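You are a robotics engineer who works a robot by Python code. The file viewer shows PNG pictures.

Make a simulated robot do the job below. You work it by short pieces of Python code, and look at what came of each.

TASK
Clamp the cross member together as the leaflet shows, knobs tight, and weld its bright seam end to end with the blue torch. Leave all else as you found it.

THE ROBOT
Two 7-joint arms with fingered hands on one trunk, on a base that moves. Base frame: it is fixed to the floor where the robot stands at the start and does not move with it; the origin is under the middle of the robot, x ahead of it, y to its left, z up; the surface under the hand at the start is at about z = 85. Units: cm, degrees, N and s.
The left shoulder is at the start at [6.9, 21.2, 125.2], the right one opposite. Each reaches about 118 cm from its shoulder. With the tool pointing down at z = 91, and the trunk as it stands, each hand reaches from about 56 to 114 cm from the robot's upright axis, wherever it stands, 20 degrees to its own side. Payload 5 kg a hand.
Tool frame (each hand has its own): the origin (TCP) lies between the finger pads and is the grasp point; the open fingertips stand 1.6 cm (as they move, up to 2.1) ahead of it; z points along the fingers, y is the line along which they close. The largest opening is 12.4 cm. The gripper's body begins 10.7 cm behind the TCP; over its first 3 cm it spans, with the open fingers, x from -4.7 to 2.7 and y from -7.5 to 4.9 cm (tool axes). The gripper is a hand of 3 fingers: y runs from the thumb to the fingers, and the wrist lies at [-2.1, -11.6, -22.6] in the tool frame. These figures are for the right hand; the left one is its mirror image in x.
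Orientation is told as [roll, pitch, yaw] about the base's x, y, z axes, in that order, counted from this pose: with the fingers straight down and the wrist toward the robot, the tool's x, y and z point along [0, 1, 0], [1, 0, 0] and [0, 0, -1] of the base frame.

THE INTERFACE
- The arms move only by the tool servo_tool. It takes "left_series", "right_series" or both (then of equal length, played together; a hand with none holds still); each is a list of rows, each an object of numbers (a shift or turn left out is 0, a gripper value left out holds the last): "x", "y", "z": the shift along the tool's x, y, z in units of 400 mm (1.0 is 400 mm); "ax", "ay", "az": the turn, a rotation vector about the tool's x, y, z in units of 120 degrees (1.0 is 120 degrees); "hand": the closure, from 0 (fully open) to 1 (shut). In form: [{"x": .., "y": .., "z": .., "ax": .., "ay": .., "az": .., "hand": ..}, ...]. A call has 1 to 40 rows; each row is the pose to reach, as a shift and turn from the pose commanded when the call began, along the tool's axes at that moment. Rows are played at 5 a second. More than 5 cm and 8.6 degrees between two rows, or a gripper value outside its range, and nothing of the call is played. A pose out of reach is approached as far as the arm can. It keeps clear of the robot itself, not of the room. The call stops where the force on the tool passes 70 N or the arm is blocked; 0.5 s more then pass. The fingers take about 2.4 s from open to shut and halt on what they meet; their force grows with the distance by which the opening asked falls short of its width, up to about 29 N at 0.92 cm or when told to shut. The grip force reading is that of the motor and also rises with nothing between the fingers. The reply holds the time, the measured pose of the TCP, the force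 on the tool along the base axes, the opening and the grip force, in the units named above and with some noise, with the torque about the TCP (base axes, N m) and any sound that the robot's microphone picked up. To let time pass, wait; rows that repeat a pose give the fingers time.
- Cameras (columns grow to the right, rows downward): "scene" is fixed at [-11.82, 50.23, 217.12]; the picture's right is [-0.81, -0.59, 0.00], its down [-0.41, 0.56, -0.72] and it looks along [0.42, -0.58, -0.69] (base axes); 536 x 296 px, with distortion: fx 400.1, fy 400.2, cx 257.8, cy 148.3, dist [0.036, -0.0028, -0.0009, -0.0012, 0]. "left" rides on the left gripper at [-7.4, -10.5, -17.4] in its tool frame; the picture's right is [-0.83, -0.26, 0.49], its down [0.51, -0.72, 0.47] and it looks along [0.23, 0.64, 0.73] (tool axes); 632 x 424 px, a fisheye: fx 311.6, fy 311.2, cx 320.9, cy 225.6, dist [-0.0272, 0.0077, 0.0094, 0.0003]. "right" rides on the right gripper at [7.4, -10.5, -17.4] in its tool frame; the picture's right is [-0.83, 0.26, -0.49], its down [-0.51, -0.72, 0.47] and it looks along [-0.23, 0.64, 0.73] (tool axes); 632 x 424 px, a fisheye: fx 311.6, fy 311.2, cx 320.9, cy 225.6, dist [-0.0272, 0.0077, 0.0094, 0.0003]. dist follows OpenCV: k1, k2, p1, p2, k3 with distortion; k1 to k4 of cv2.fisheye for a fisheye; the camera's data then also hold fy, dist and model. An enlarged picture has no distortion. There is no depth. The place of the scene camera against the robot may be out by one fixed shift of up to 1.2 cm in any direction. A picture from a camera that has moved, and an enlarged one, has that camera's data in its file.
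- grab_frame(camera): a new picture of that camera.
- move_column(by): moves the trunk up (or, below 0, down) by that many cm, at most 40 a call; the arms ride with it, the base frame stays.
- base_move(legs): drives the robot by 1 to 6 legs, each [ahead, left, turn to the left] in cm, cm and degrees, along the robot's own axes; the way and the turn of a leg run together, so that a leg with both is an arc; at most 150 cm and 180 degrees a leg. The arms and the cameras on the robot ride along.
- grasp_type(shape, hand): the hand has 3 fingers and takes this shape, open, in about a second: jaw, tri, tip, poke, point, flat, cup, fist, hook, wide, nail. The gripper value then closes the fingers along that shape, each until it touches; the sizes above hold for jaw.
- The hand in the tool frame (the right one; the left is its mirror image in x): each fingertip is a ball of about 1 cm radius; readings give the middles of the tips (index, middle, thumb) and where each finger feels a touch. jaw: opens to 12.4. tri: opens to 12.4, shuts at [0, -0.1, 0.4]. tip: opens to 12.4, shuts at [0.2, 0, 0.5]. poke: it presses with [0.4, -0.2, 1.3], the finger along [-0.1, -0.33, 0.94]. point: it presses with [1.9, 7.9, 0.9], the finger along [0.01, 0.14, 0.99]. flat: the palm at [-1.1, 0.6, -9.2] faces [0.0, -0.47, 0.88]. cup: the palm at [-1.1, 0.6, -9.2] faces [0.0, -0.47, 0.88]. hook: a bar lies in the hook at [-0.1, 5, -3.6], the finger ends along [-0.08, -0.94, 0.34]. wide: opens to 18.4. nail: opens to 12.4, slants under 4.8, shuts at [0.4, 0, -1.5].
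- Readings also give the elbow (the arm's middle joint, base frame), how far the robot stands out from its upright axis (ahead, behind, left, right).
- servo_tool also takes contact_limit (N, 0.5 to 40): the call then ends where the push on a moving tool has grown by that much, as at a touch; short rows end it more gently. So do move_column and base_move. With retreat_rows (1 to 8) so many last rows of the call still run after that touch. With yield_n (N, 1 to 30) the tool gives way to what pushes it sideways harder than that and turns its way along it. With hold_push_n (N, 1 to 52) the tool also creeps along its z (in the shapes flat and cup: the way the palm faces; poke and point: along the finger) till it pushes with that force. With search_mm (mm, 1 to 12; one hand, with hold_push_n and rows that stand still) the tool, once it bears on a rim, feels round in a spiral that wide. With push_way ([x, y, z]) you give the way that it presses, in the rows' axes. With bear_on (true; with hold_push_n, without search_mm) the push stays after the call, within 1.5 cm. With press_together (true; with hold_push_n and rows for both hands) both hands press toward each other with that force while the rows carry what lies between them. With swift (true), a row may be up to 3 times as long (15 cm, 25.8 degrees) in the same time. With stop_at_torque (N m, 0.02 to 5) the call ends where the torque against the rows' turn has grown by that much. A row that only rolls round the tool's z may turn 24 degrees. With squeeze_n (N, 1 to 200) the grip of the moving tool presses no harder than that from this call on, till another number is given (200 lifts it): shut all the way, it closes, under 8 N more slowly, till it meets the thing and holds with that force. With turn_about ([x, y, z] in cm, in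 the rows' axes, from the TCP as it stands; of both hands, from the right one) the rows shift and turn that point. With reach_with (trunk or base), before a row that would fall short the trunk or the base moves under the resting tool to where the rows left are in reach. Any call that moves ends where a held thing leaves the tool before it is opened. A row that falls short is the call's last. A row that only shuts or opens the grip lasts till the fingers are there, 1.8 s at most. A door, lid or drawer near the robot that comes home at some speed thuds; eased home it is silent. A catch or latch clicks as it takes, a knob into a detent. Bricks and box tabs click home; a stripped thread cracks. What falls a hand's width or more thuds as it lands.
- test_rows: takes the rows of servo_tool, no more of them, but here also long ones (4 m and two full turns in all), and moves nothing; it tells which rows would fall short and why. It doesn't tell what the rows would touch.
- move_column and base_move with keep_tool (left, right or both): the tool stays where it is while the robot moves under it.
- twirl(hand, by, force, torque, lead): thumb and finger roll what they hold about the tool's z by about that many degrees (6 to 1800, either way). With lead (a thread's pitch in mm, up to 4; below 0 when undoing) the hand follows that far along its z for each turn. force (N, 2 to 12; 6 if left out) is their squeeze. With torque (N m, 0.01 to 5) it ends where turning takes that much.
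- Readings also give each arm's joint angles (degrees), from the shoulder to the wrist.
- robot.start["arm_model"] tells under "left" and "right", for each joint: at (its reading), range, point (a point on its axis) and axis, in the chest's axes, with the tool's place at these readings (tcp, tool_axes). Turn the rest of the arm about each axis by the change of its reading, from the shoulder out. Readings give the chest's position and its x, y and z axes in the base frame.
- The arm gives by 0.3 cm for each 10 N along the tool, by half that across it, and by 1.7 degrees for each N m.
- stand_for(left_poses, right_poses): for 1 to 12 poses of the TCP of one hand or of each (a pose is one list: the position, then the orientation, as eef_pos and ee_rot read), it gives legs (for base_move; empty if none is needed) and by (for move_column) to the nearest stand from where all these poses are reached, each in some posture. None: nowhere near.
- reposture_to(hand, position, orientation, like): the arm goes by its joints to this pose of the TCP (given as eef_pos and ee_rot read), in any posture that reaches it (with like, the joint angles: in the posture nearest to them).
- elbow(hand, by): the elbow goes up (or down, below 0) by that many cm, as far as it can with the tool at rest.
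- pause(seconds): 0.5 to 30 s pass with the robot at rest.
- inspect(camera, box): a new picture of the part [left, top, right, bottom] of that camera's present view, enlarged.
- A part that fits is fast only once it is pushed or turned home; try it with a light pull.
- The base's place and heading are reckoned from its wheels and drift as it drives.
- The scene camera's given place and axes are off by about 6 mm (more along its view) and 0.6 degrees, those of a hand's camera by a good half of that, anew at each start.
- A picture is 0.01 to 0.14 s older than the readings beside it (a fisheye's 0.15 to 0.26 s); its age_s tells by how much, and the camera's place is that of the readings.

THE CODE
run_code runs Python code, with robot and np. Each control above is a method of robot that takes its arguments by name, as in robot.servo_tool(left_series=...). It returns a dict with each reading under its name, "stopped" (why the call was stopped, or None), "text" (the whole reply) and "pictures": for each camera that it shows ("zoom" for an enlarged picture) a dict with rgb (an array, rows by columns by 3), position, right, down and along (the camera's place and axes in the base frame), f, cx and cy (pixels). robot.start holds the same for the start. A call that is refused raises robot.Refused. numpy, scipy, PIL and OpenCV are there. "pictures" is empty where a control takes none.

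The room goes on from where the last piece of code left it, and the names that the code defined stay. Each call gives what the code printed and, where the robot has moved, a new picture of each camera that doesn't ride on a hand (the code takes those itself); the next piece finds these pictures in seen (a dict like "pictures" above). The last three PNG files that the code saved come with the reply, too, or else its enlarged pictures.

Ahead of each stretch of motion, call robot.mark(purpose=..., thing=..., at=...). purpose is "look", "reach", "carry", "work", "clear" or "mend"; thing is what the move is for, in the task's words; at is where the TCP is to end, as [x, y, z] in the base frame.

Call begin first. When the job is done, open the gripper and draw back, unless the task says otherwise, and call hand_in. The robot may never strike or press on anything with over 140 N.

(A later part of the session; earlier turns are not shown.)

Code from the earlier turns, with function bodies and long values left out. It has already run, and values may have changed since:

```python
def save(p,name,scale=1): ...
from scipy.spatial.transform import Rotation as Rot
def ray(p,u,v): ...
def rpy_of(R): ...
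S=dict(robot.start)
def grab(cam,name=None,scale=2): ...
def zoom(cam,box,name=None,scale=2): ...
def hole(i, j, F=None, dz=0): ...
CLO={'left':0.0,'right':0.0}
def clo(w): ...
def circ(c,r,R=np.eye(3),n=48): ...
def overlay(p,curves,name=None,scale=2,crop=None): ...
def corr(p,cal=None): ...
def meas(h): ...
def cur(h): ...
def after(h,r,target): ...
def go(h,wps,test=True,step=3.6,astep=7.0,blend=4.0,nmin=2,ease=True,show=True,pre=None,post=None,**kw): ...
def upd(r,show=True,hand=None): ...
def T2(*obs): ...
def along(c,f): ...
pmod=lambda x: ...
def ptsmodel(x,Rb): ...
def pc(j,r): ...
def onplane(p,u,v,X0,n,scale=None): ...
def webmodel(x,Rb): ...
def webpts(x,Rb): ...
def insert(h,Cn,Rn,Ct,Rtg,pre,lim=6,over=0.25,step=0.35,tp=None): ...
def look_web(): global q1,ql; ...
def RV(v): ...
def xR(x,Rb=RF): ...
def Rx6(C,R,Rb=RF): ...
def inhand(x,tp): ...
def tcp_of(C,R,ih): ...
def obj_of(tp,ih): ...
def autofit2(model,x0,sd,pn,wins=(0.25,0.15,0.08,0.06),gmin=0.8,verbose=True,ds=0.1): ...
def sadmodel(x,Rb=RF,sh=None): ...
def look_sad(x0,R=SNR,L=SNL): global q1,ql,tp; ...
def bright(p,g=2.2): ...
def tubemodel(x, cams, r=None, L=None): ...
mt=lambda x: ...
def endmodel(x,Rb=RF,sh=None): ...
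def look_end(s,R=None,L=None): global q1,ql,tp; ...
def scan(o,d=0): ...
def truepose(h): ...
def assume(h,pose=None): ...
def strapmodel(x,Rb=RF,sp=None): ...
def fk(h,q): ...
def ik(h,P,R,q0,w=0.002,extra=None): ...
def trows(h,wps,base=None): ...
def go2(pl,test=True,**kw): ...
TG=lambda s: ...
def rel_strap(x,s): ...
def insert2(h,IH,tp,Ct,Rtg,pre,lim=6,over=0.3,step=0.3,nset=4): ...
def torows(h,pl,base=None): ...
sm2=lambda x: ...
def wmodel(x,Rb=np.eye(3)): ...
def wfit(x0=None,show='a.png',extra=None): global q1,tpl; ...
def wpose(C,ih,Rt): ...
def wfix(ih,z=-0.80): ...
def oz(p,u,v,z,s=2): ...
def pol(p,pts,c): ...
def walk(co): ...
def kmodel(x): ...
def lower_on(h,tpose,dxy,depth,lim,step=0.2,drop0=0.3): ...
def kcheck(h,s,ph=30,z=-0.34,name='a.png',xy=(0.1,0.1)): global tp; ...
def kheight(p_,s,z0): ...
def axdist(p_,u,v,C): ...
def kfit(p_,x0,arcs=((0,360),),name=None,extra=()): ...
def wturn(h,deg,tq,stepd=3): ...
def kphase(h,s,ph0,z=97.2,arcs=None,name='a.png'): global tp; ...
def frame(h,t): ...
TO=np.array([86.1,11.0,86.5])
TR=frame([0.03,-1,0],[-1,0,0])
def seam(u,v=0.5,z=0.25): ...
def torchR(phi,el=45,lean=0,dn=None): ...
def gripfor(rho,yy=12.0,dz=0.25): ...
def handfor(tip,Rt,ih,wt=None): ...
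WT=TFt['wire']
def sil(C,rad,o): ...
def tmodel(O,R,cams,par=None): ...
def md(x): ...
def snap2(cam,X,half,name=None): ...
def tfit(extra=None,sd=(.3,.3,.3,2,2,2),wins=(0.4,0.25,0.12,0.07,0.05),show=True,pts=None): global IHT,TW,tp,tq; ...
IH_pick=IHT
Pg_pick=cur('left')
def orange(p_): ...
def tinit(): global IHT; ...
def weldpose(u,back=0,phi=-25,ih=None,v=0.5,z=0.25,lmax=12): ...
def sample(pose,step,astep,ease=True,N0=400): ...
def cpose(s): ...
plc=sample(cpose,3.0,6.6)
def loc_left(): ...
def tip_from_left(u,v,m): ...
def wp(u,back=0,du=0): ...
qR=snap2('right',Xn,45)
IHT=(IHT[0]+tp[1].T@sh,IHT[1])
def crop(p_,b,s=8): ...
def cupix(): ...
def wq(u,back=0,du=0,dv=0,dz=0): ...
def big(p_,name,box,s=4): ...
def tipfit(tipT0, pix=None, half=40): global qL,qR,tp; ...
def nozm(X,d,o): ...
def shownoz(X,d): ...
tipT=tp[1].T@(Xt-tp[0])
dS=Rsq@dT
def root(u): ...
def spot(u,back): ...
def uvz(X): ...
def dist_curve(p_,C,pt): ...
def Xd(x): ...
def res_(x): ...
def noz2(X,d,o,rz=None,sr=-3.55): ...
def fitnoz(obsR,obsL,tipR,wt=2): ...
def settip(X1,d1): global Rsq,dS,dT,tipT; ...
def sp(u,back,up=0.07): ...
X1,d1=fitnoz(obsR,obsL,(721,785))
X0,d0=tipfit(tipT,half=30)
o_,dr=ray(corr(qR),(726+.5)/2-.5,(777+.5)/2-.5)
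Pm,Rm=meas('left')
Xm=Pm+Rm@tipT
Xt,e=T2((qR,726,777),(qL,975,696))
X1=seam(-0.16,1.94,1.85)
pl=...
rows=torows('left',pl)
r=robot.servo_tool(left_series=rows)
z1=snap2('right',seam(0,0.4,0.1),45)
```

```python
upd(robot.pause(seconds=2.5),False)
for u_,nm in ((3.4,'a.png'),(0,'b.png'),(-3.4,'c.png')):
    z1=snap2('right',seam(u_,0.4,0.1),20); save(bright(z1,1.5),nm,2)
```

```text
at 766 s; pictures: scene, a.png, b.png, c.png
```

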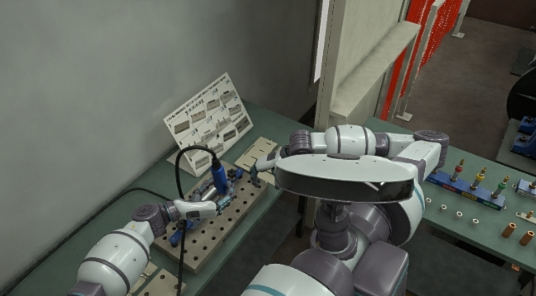

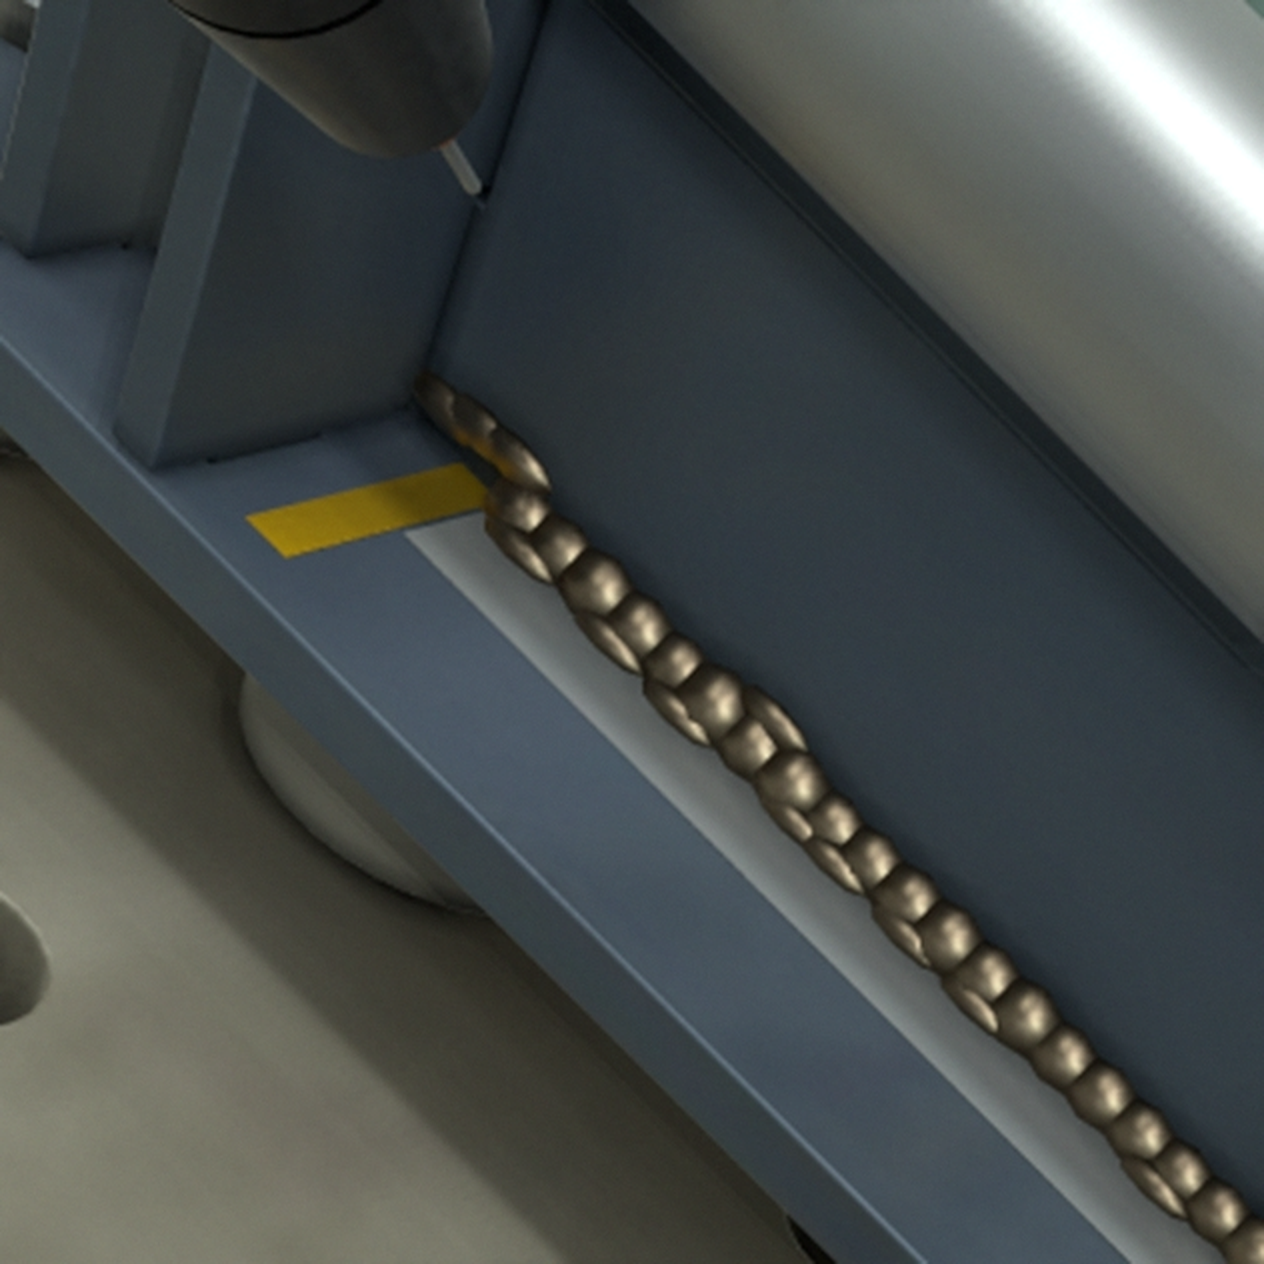

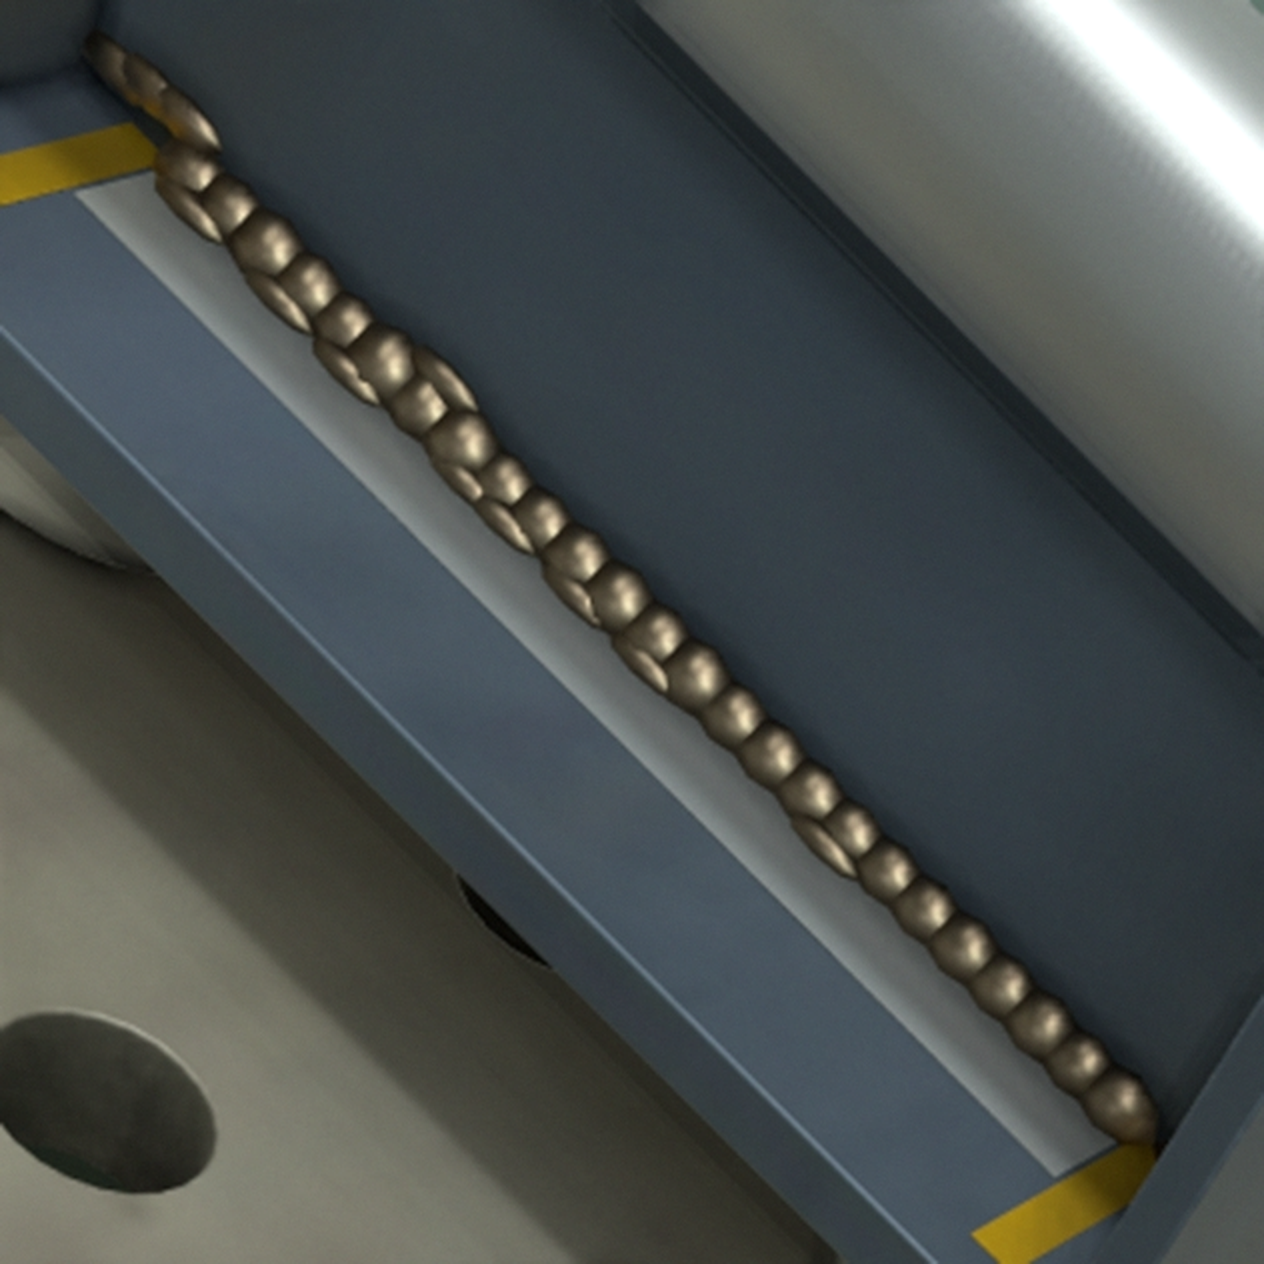

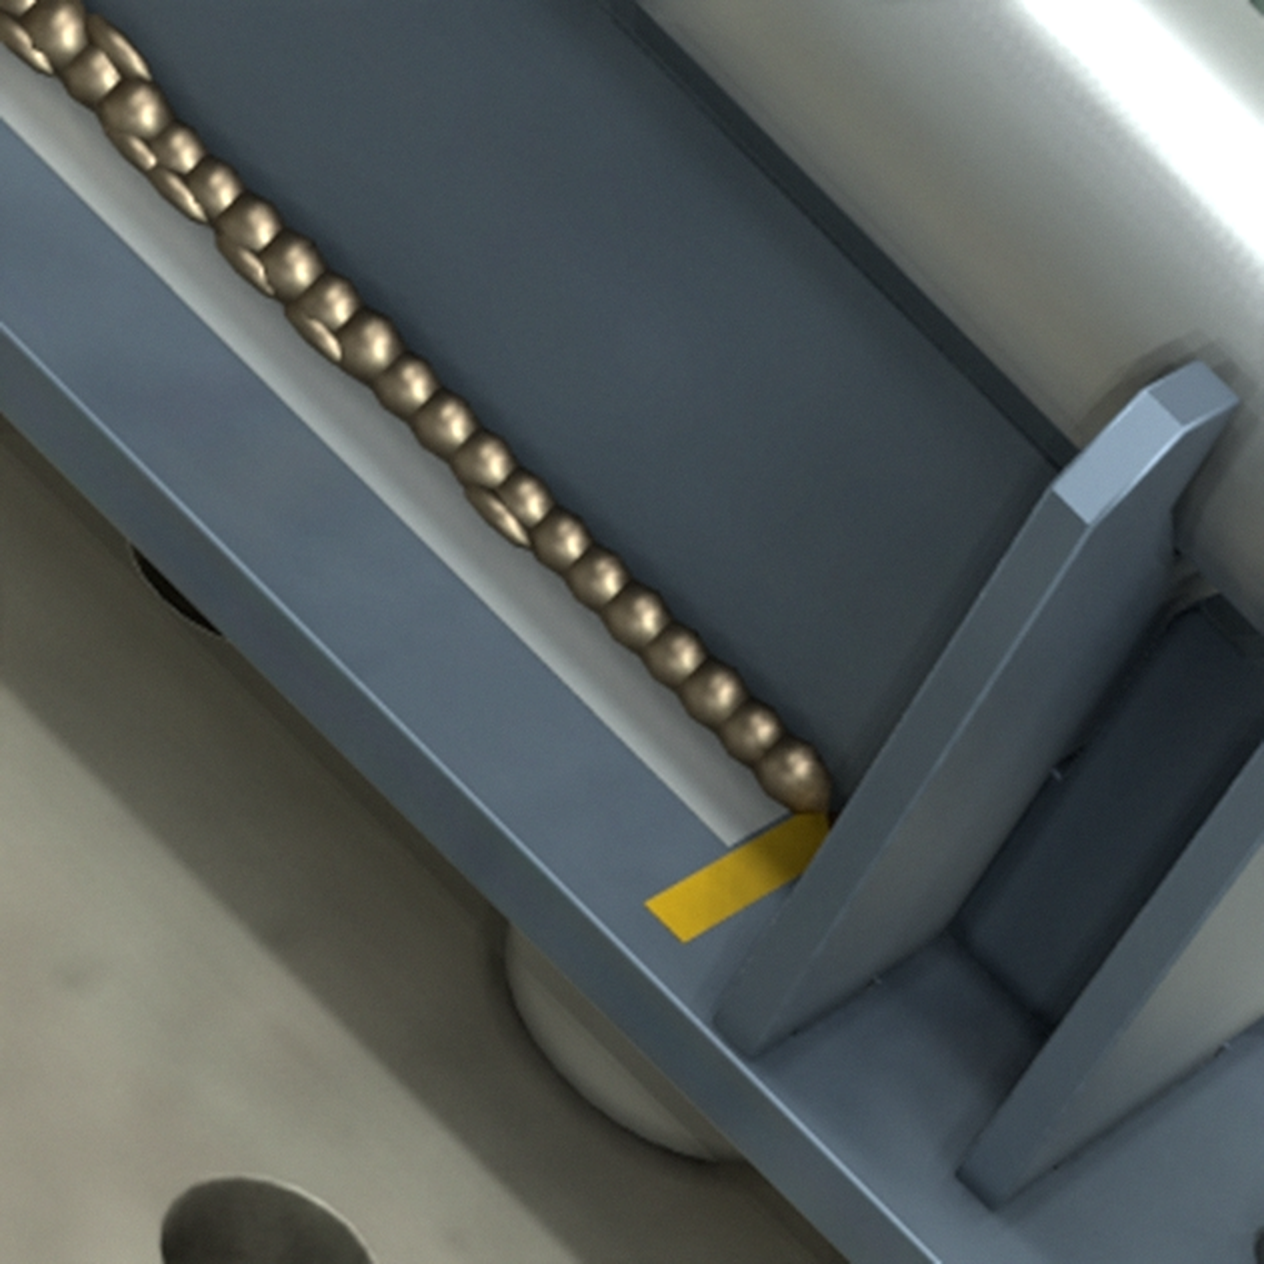

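```python
for i,(P_,R_,c_) in enumerate(plc):
    if i%3==0 or i==len(plc)-1: print(i,P_.round(1),np.round(rpy_of(R_),1),'tip',(P_+R_@tipT).round(1))
print(TO,TR,Pg_pick,IH_pick,IHT, IHT[0]+IHT[1]@WT,tipT)
print(S['left_joints'] if 'left_joints' in S else [k for k in S])
loc_left(); tinit(); m_=tfit()
save(grab('left'),'c.png',2)
```

```text
0 [85.4 11.9 95.3] [-10.    0.    1.7] tip [78.6 -9.4 94.3]
3 [ 85.4  12.1 103.5] [-9.6 -3.4 -0.7] tip [ 77.7  -9.  101.9]
6 [ 84.5  11.6 110.7] [ -5.4 -17.5 -12.3] tip [ 73.8  -7.6 106. ]
9 [ 82.2   9.4 115.8] [  3.6 -30.2 -28. ] tip [ 69.6  -6.9 106.9]
12 [ 77.9   6.2 120.5] [ 18.2 -39.1 -48.6] tip [ 65.   -6.7 107.4]
15 [ 72.5   2.4 124.7] [ 37.2 -42.2 -73.6] tip [ 60.9  -6.6 107.7]
18 [ 66.4  -2.  127.7] [ 55.8 -38.7 -98.4] tip [ 57.7  -7.3 107.6]
21 [ 59.3  -6.9 128.9] [  69.6  -30.2 -119.2] tip [ 54.8  -9.1 107. ]
24 [ 51.8 -11.4 128.2] [  78.1  -18.8 -136. ] tip [ 52.2 -11.4 105.8]
27 [ 45.3 -15.  125.3] [  82.3   -6.  -150.8] tip [ 50.8 -14.1 103.6]
30 [ 45.1 -16.9 120.7] [  83.1    1.4 -158.9] tip [ 53.4 -16.1  99.8]
31 [ 45.2 -17.  120.5] [  83.1    1.5 -159.1] tip [ 53.5 -16.1  99.7]
[86.1 11.  86.5] [[ 0.03 -1.    0.  ]
 [-1.   -0.03 -0.  ]
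 [ 0.    0.   -1.  ]] (array([85.44, 11.92, 87.12]), array([[-0.03,  1.  ,  0.  ],
       [ 0.98,  0.03, -0.17],
       [-0.17, -0.  , -0.98]])) (array([-0.9 ,  0.06,  0.27]), array([[-0.98, -0.01,  0.2 ],
       [ 0.  , -1.  , -0.01],
       [ 0.2 , -0.01,  0.98]])) (array([-1.11,  0.22,  0.26]), array([[-0.98, -0.01,  0.21],
       [ 0.01, -1.  , -0.02],
       [ 0.21, -0.02,  0.98]])) [-20.89  -7.7    4.26] [-20.66  -7.48   4.64]
['stopped', 'text', 'clock', 'left_eef_pos', 'left_ee_rot', 'left_wrist_force', 'left_ft_torque', 'left_gripper_width', 'left_grasp_force', 'left_shape', 'left_fingertips', 'left_joint angles', 'left_elbow', 'right_eef_pos', 'right_ee_rot', 'right_wrist_force', 'right_ft_torque', 'right_gripper_width', 'right_grasp_force', 'right_shape', 'right_fingertips', 'right_joint angles', 'right_elbow', 'trunk travel left (down, up)', 'robot x, y, heading', 'stands out', 'chest position', 'chest axes', 'pictures', 'arm_model', "left joints allow a turn about the tool's z of", 'stopped in row 4 (left hand)', 'stopped in row 7 (left hand)', "right joints allow a turn about the tool's z of", 'stopped in row 6 (right hand)', 'stopped in row 5 (right hand)', 'stopped in row 4 (right hand)', 'stopped in row 21 (right hand)', 'stopped in row 7 (right hand)', 'stopped in row 11 (right hand)', 'stopped in row 8 (right hand)', 'stopped in row 16 (left hand)', 'stopped in row 10 (left hand)', 'stopped in row 6 (left hand)', 'stopped in row 12 (left hand)', 'fingers rolled', 'strokes', 'stopped in row 12 (right hand)', 'heard', 'left_mean force', 'left_touch', 'right_mean force']
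left 9 [ 0.   -0.12  0.09  0.04  0.01  0.13] 0.002
Traceback (most recent call last):
  File "code235", line 5, in <module>
    loc_left(); tinit(); m_=tfit()
                ~~~~~^^
  File "code210", line 9, in tinit
    uv0=proj(q_,O+R@(WT-1.25*DN))[0]; bl=[b for b in orange(q_) if b[0]>60]; uv=min(bl,key=lambda b:np.linalg.norm(b[1]-uv0))[1]
                                                                                ~~~^^^^^^^^^^^^^^^^^^^^^^^^^^^^^^^^^^^^^^^^^^
ValueError: min() iterable argument is empty
at 766 s; pictures: 2280_zoom.png, 2282_zoom.png, 2285_zoom.png
```

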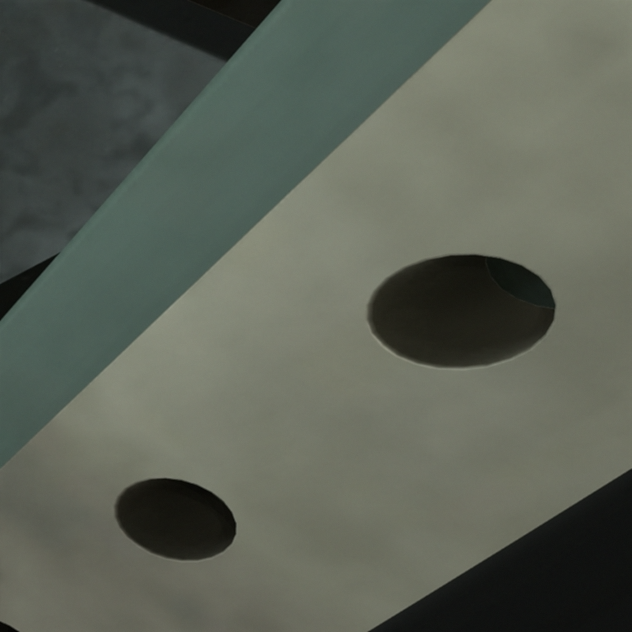

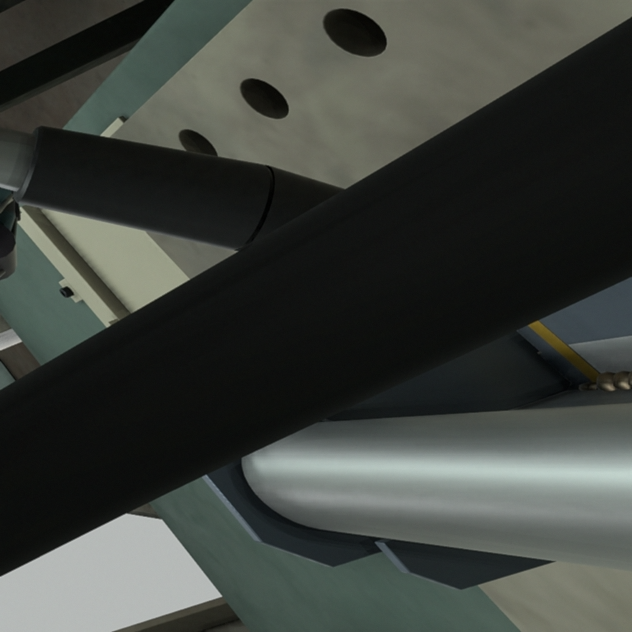

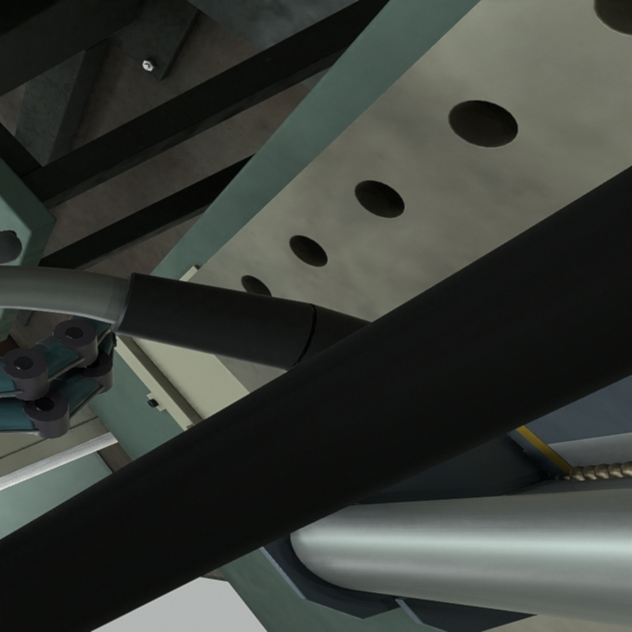

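```python
from scipy.interpolate import PchipInterpolator as _PC
from scipy.spatial.transform import Slerp as _SL
Pc,Rc=cur('left'); t0=Pc+Rc@tipT; Rend=Pg_pick[1]
SLb=_SL([0,1],Rot.from_matrix([Rc,Rend]))
tipend=Pg_pick[0]+Rend@(IH_pick[0]+IH_pick[1]@WT)+[0,0,4.5]
kn=np.array([t0,t0-3.2*dS+[0,0.3,0.8],[54.0,-11.8,104.2],[57.3,-8.0,107.0],[64.5,-6.7,107.2],[70.5,-7.0,106.0],[75.2,-8.0,103.0],[78.1,-9.0,97.5],tipend])
fr=np.array([0,0.025,0.17,0.40,0.63,0.80,0.92,0.99,1.0]); ks=np.array([0,0.06,0.2,0.39,0.58,0.72,0.83,0.92,1.0])
ftb=_PC(ks,kn); fab=_PC(ks,fr)
def bpose(s):
    R=SLb(float(np.clip(fab(s),0,1))).as_matrix(); return ftb(s)-R@tipT,R
plb=sample(bpose,3.6,6.0); print(len(plb))
for i,(P_,R_,c_) in enumerate(plb):
    if i%2==0 or i==len(plb)-1: print(i,P_.round(1),np.round(rpy_of(R_),1),'tip',(P_+R_@tipT).round(1),'wrist',(P_+R_@[2.1,-11.6,-22.6]).round(0),'cam',(P_+R_@[-7.4,-10.5,-17.4]).round(0))
rows=torows('left',plb); print(robot.test_rows(left_series=rows)['text'])
zoom('scene',[90,60,330,296],'a.png',2);
```

```text
34
0 [ 47.9 -12.  118.9] [  88.7   -1.7 -167. ] tip [ 55.5 -14.5  98. ] wrist [ 54.  13. 121.] cam [ 54.   7. 112.]
2 [ 49.  -11.6 123.5] [  87.4   -9.1 -160.4] tip [ 54.1 -13.7 101.7] wrist [ 53.  14. 125.] cam [ 52.   8. 115.]
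4 [ 52.1 -10.4 125.8] [  84.7  -17.8 -152.1] tip [ 54.  -12.5 103.5] wrist [ 53.  15. 126.] cam [ 51.   9. 117.]
6 [ 55.4  -8.8 127.1] [  80.4  -25.9 -142.8] tip [ 54.1 -11.2 104.8] wrist [ 52.  17. 127.] cam [ 50.  10. 119.]
8 [ 59.3  -6.7 127.7] [  74.3  -33.2 -132. ] tip [ 54.9  -9.9 105.9] wrist [ 53.  18. 128.] cam [ 50.  11. 120.]
10 [ 63.3  -4.4 127.5] [  66.   -39.3 -119.4] tip [ 56.1  -8.7 106.7] wrist [ 54.  19. 129.] cam [ 51.  12. 121.]
12 [ 67.2  -2.  126.4] [  55.4  -43.6 -104.6] tip [ 57.5  -7.9 107. ] wrist [ 55.  20. 129.] cam [ 52.  13. 122.]
14 [ 71.    0.3 124.7] [ 43.1 -45.7 -88.1] tip [ 59.3  -7.4 107.1] wrist [ 56.  21. 129.] cam [ 53.  13. 123.]
16 [ 74.7   2.7 122.6] [ 30.2 -45.1 -71.2] tip [ 61.6  -6.9 107.2] wrist [ 58.  21. 129.] cam [ 55.  12. 123.]
18 [ 77.9   5.  120.4] [ 18.5 -42.  -55.4] tip [ 64.   -6.7 107.2] wrist [ 60.  21. 129.] cam [ 58.  12. 124.]
20 [ 80.4   7.1 117.8] [  8.9 -36.8 -41.6] tip [ 66.3  -6.7 107. ] wrist [ 62.  21. 129.] cam [ 60.  12. 124.]
22 [ 82.3   9.  114.8] [  1.6 -30.1 -29.8] tip [ 68.8  -6.9 106.5] wrist [ 64.  21. 129.] cam [ 63.  11. 124.]
24 [ 83.7  10.7 111.6] [ -3.6 -22.4 -19.8] tip [ 71.3  -7.1 105.7] wrist [ 67.  21. 128.] cam [ 66.  10. 124.]
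26 [ 84.7  11.7 107.9] [ -7.2 -14.  -10.9] tip [ 74.   -7.7 104.1] wrist [ 69.  20. 127.] cam [ 69.   9. 123.]
28 [ 85.3  12.3 102.7] [-9.3 -5.2 -2.8] tip [ 76.9  -8.5 100.8] wrist [ 72.  19. 124.] cam [ 73.   8. 120.]
30 [85.1 12.1 95.7] [-9.9 -0.3  1.4] tip [78.1 -9.2 94.6] wrist [ 73.  18. 118.] cam [ 75.   8. 114.]
32 [85.  12.  92.3] [-10.    0.1   1.7] tip [78.1 -9.4 91.3] wrist [ 73.  18. 114.] cam [ 75.   7. 111.]
33 [85.  12.  92.1] [-10.    0.1   1.7] tip [78.1 -9.4 91.1] wrist [ 73.  18. 114.] cam [ 75.   7. 111.]
every row is in reach
left fingertips at the last pose, as now bent (base frame): [[87.7, 10.6, 91.9], [87.6, 12.9, 91.5], [81.6, 11.7, 91.9]]
at 766 s; pictures: scene, a.png
```

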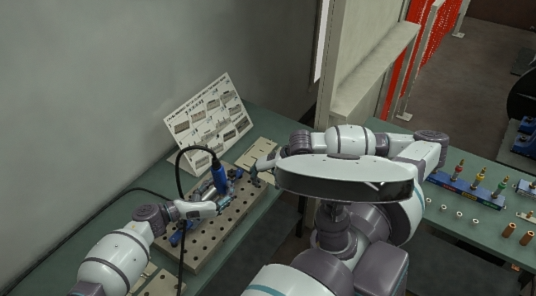

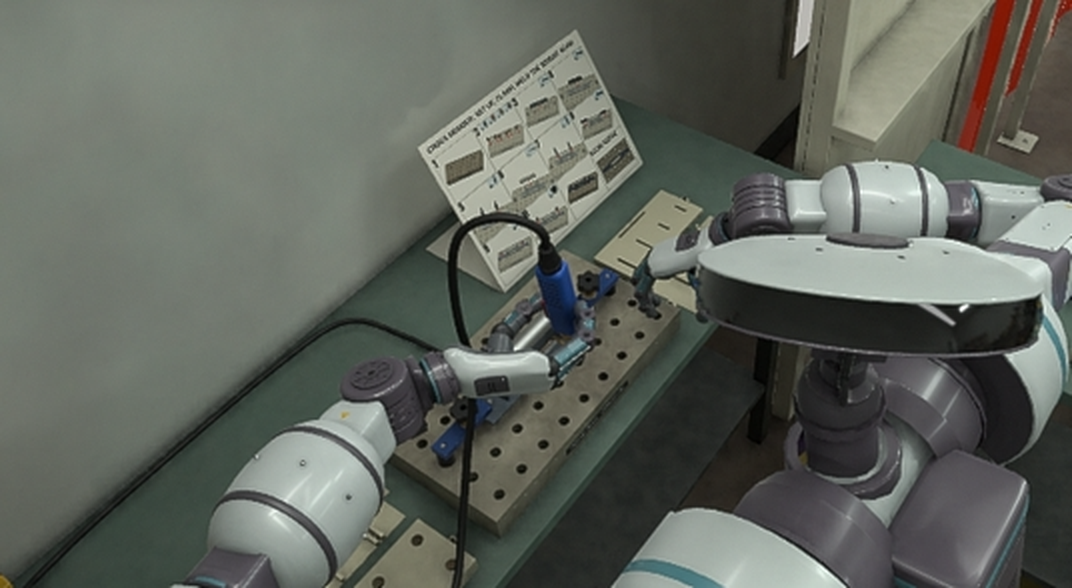

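```python
robot.mark(purpose='carry',thing='blue torch back to its place on the bench',at=[85.3,11.9,87.2])
r=robot.servo_tool(left_series=rows); upd(r,True,'left'); after('left',r,plb[-1][:2])
assume('left')
try:
    tinit(); m_=tfit()
except Exception as e: print('fit failed',e)
save(bright(grab('left'),1.3),'c.png',2)
```

```text
left pos [84.89, 11.8, 92.28] rot [-10.0, -0.1, 1.7] F [-0.2, -0.7, -3.3] T [-0.09, -0.05, -0.04] w 3.52 gf 28.2 elb [37.4, 43.64, 113.03] | t 772.5
   > left_touch: [[-1.33, 2.04, 0.54], [1.18, 2.08, 0.49], [-0.05, -2.37, 0.38]]
init turn [ 0.29 -2.93  1.13]
autofit [-0.23  0.08  0.01 -0.17 -0.55  1.11] inliers 180/217 sd [0.1  0.03 0.18 0.61 0.37 0.32]
in hand: shift [ 0.09 -0.23 -0.02] turn [-0.73 -0.19 -1.  ] tip in tool [-20.97  -7.97   3.17] tip [77.61 -9.5  92.68]
at 773 s; pictures: scene, a.png, b.png, c.png
```

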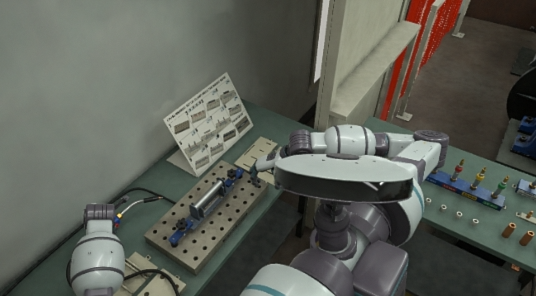

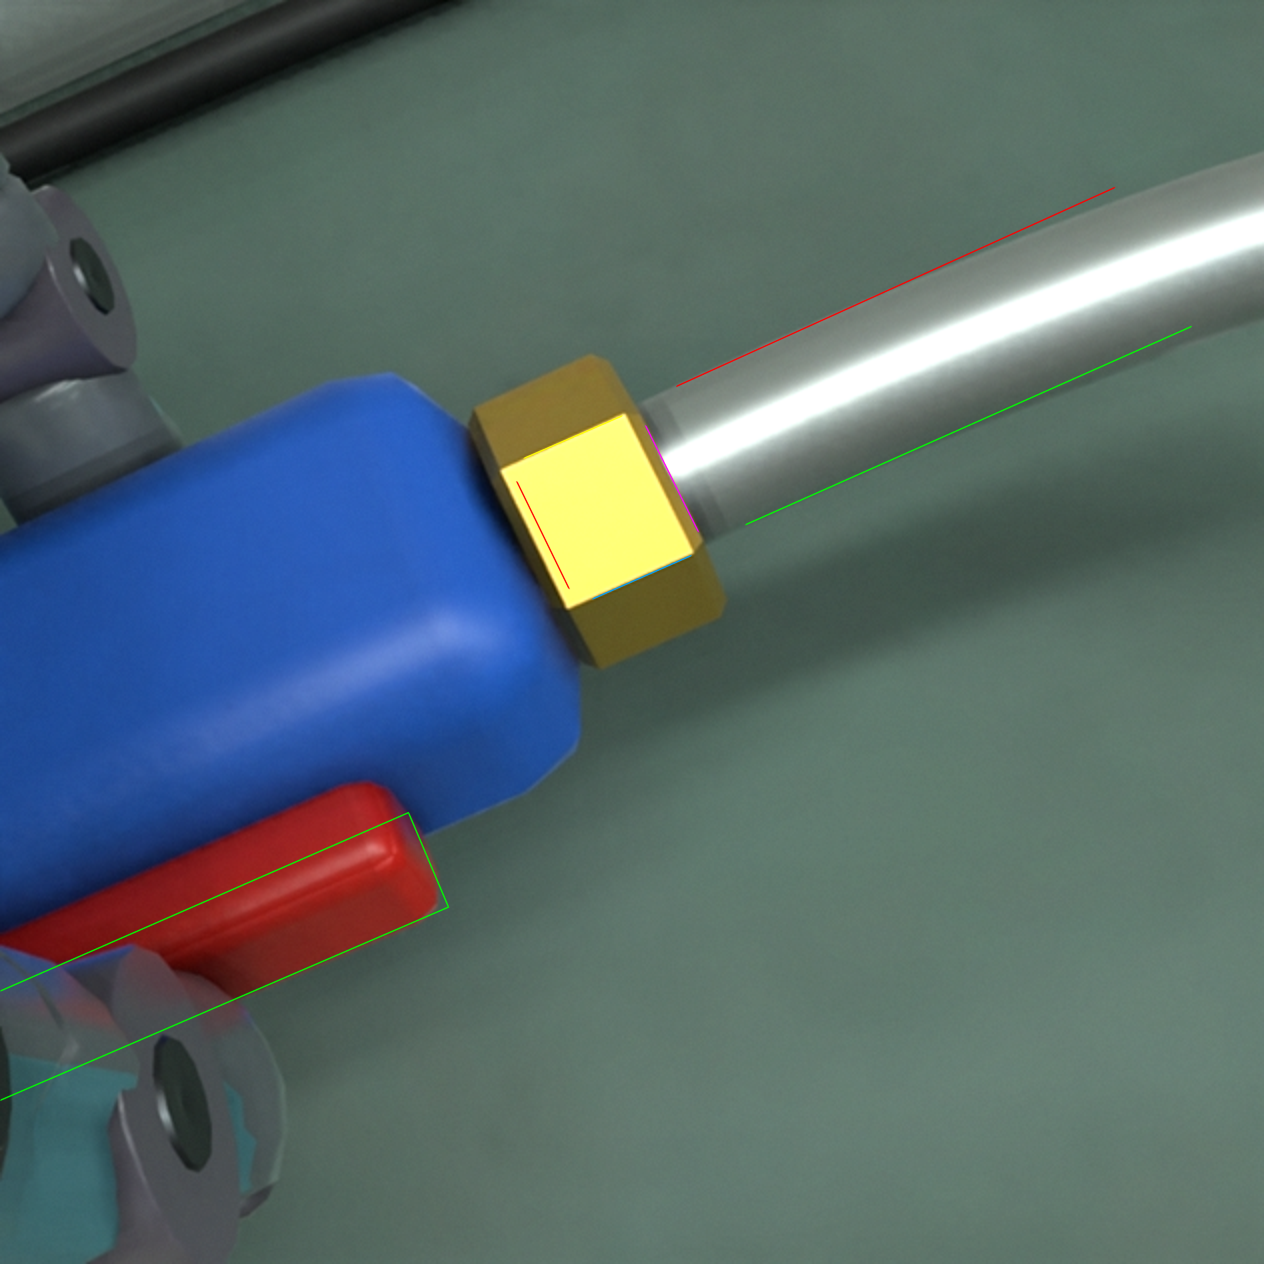

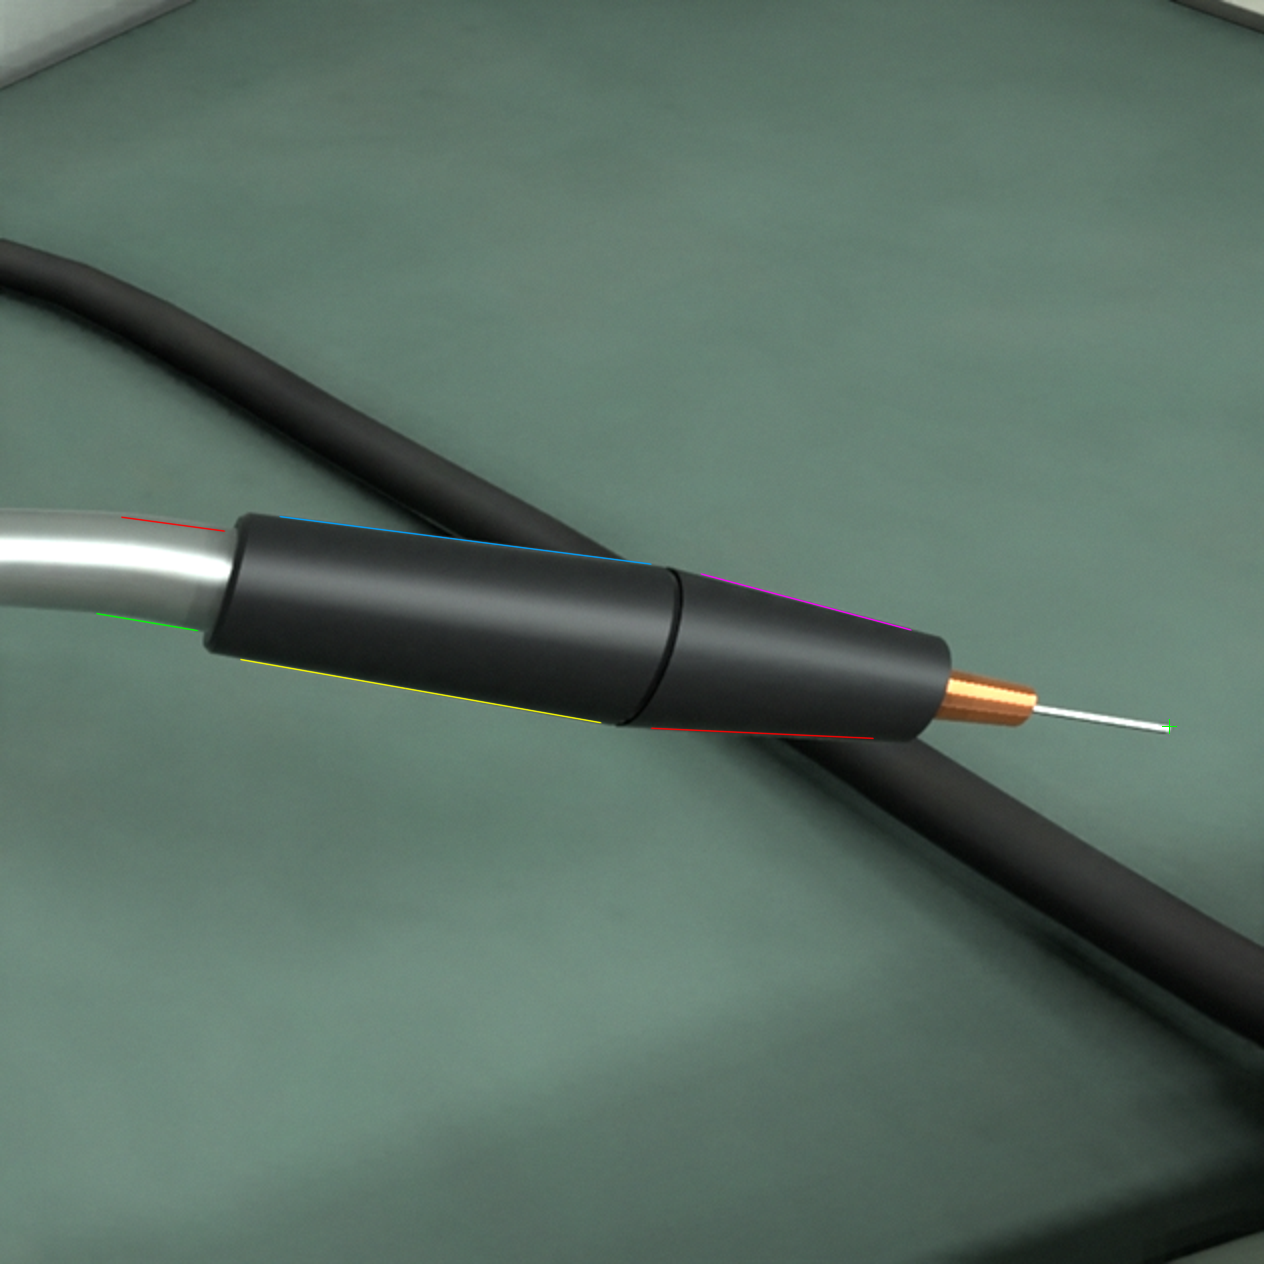

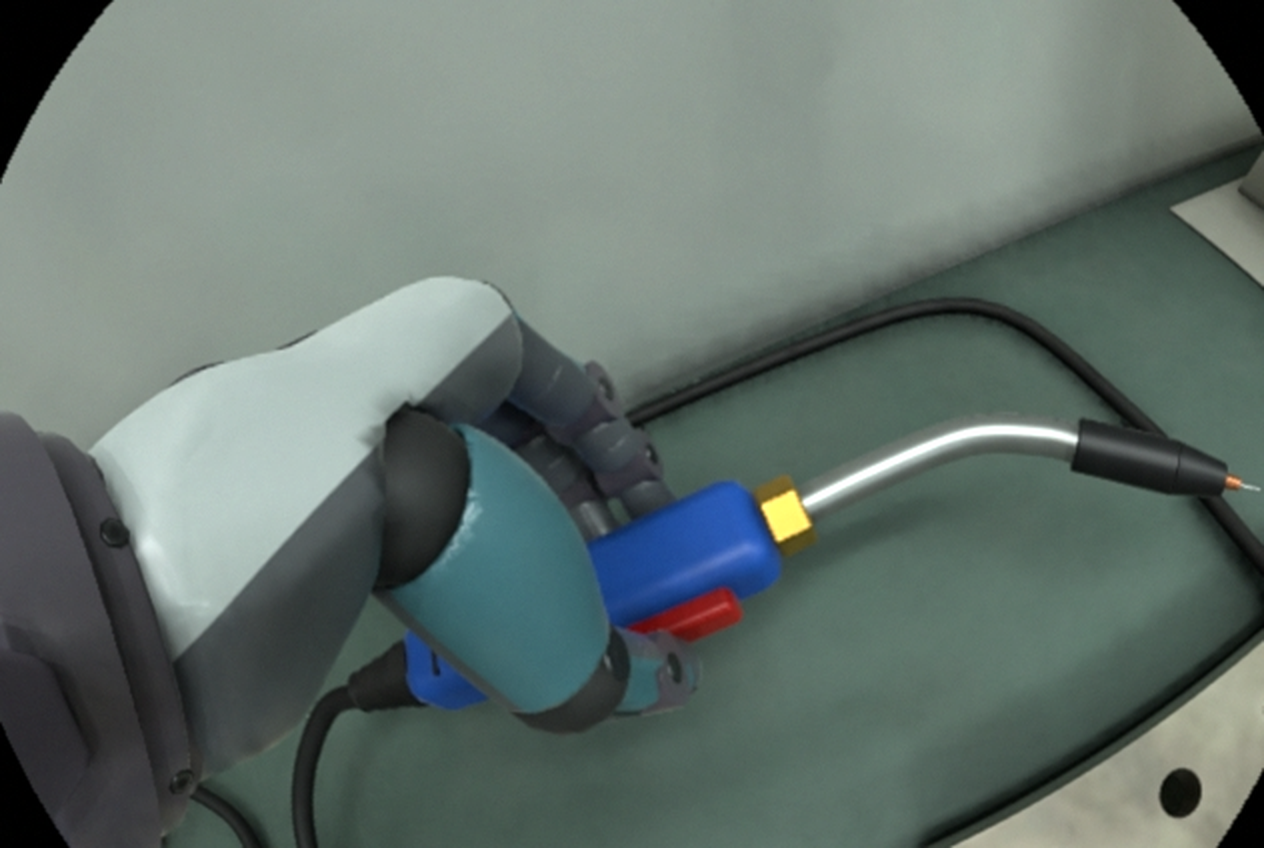

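```python
Rp=TR@IHT[1].T; Pp=TO-Rp@IHT[0]; print(Pp,rpy_of(Rp),'pick',Pg_pick[0])
f=corr(grab('left')); print('ground cable on the bench',[oz(f,u_,v_,85.5).round(1) for u_,v_ in ((800,350),(960,305),(1100,390),(1230,520))])
robot.mark(purpose='carry',thing='blue torch down onto its place on the bench',at=list(map(float,Pp)))
r=go('left',[(Pp+[0,0,1.0],Rp)],step=1.8,astep=2.0,ease='soft')
r=go('left',[(Pp-[0,0,0.6],Rp)],step=0.22,ease=False,contact_limit=3.0)
upd(robot.pause(seconds=0.5),True,'left')
save(bright(grab('left'),1.3),'c.png',2)
```

```text
[86.11 12.03 86.52] [-8.93 -0.9   1.25] pick [85.44 11.92 87.12]
ground cable on the bench [array([98.1,  1.3, 85.5]), array([96.6, -8.4, 85.5]), array([ 87.8, -11.8,  85.5]), array([ 78.4, -13.5,  85.5])]
left pos [86.1, 11.85, 87.59] rot [-8.9, -1.0, 1.4] F [0.6, 1.0, -4.6] T [-0.06, -0.01, 0.01] w 3.48 gf 28.7 elb [37.47, 42.16, 112.03] | t 774.0
   > left_touch: [[-1.34, 2.05, 0.54], [1.11, 2.1, 0.49], [0.03, -2.52, 0.36]]
left pos [86.06, 11.85, 87.25] rot [-8.7, -0.9, 1.4] F [-0.9, 0.6, -1.3] T [0.04, 0.04, -0.02] w 3.49 gf 29.2 elb [37.43, 41.89, 111.52] | t 775.5
   > left_touch: [[-1.3, 2.05, 0.56], [1.1, 2.13, 0.49], [0.01, -2.53, 0.44]]
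   > stopped in row 5 (left hand): the force on the tool changed by as much as was asked; the commanded pose now lies on the row's line, as far along as the tool got
left pos [86.08, 11.86, 87.26] rot [-8.7, -1.0, 1.4] F [-0.46, 0.36, -2.17] T [0.02, 0.03, -0.01] w 3.49 gf 28.8 elb [37.43, 41.89, 111.52] | t 776.0
   > left_touch: [[-1.33, 2.09, 0.47], [1.08, 2.05, 0.54], [-0.01, -2.47, 0.35]]
at 776 s; pictures: scene, c.png
```

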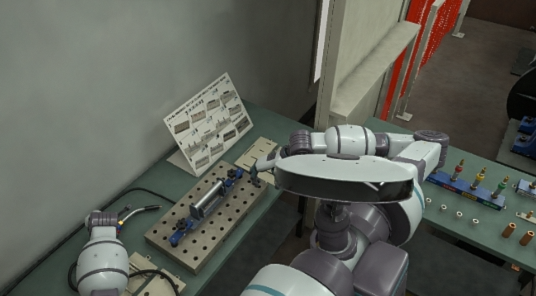

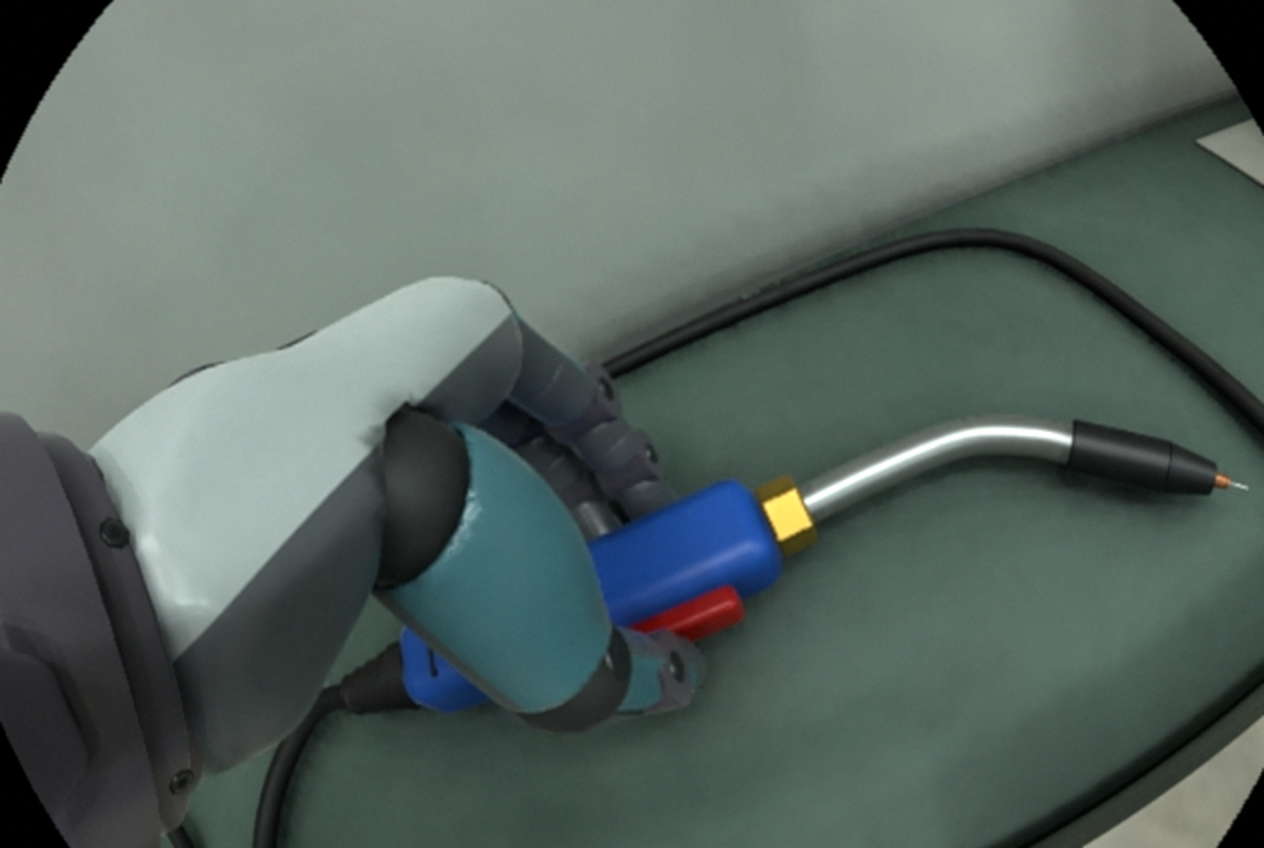

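```python
print(CLO,clo(7.6),clo(3.5))
P_,R_=cur('left')
robot.mark(purpose='clear',thing='blue torch, let go on the bench',at=[float(P_[0]),float(P_[1]),94.0])
c1=clo(7.6)
pl=[(P_-[0,0,0.15],R_,None),(P_-[0,0,0.15],R_,float(clo(4.6))),(P_-[0,0,0.1],R_,float(clo(5.8))),(P_,R_,float(clo(6.8))),(P_+[0,0,0.1],R_,c1)]
rows=torows('left',pl); r=robot.servo_tool(left_series=rows); CLO['left']=c1; upd(r,True,'left'); after('left',r,pl[-1][:2])
save(bright(grab('left'),1.3),'c.png',2)
```

```text
{'left': 1.0, 'right': 0.5161290322580645} 0.3870967741935485 0.717741935483871
left pos [86.05, 11.81, 87.27] rot [-8.8, -1.2, 1.4] F [-0.1, 0.2, -0.3] T [0.04, 0.05, -0.03] w 7.5 gf 0.1 elb [37.43, 41.89, 111.52] | t 778.5
at 778 s; pictures: scene, c.png
```

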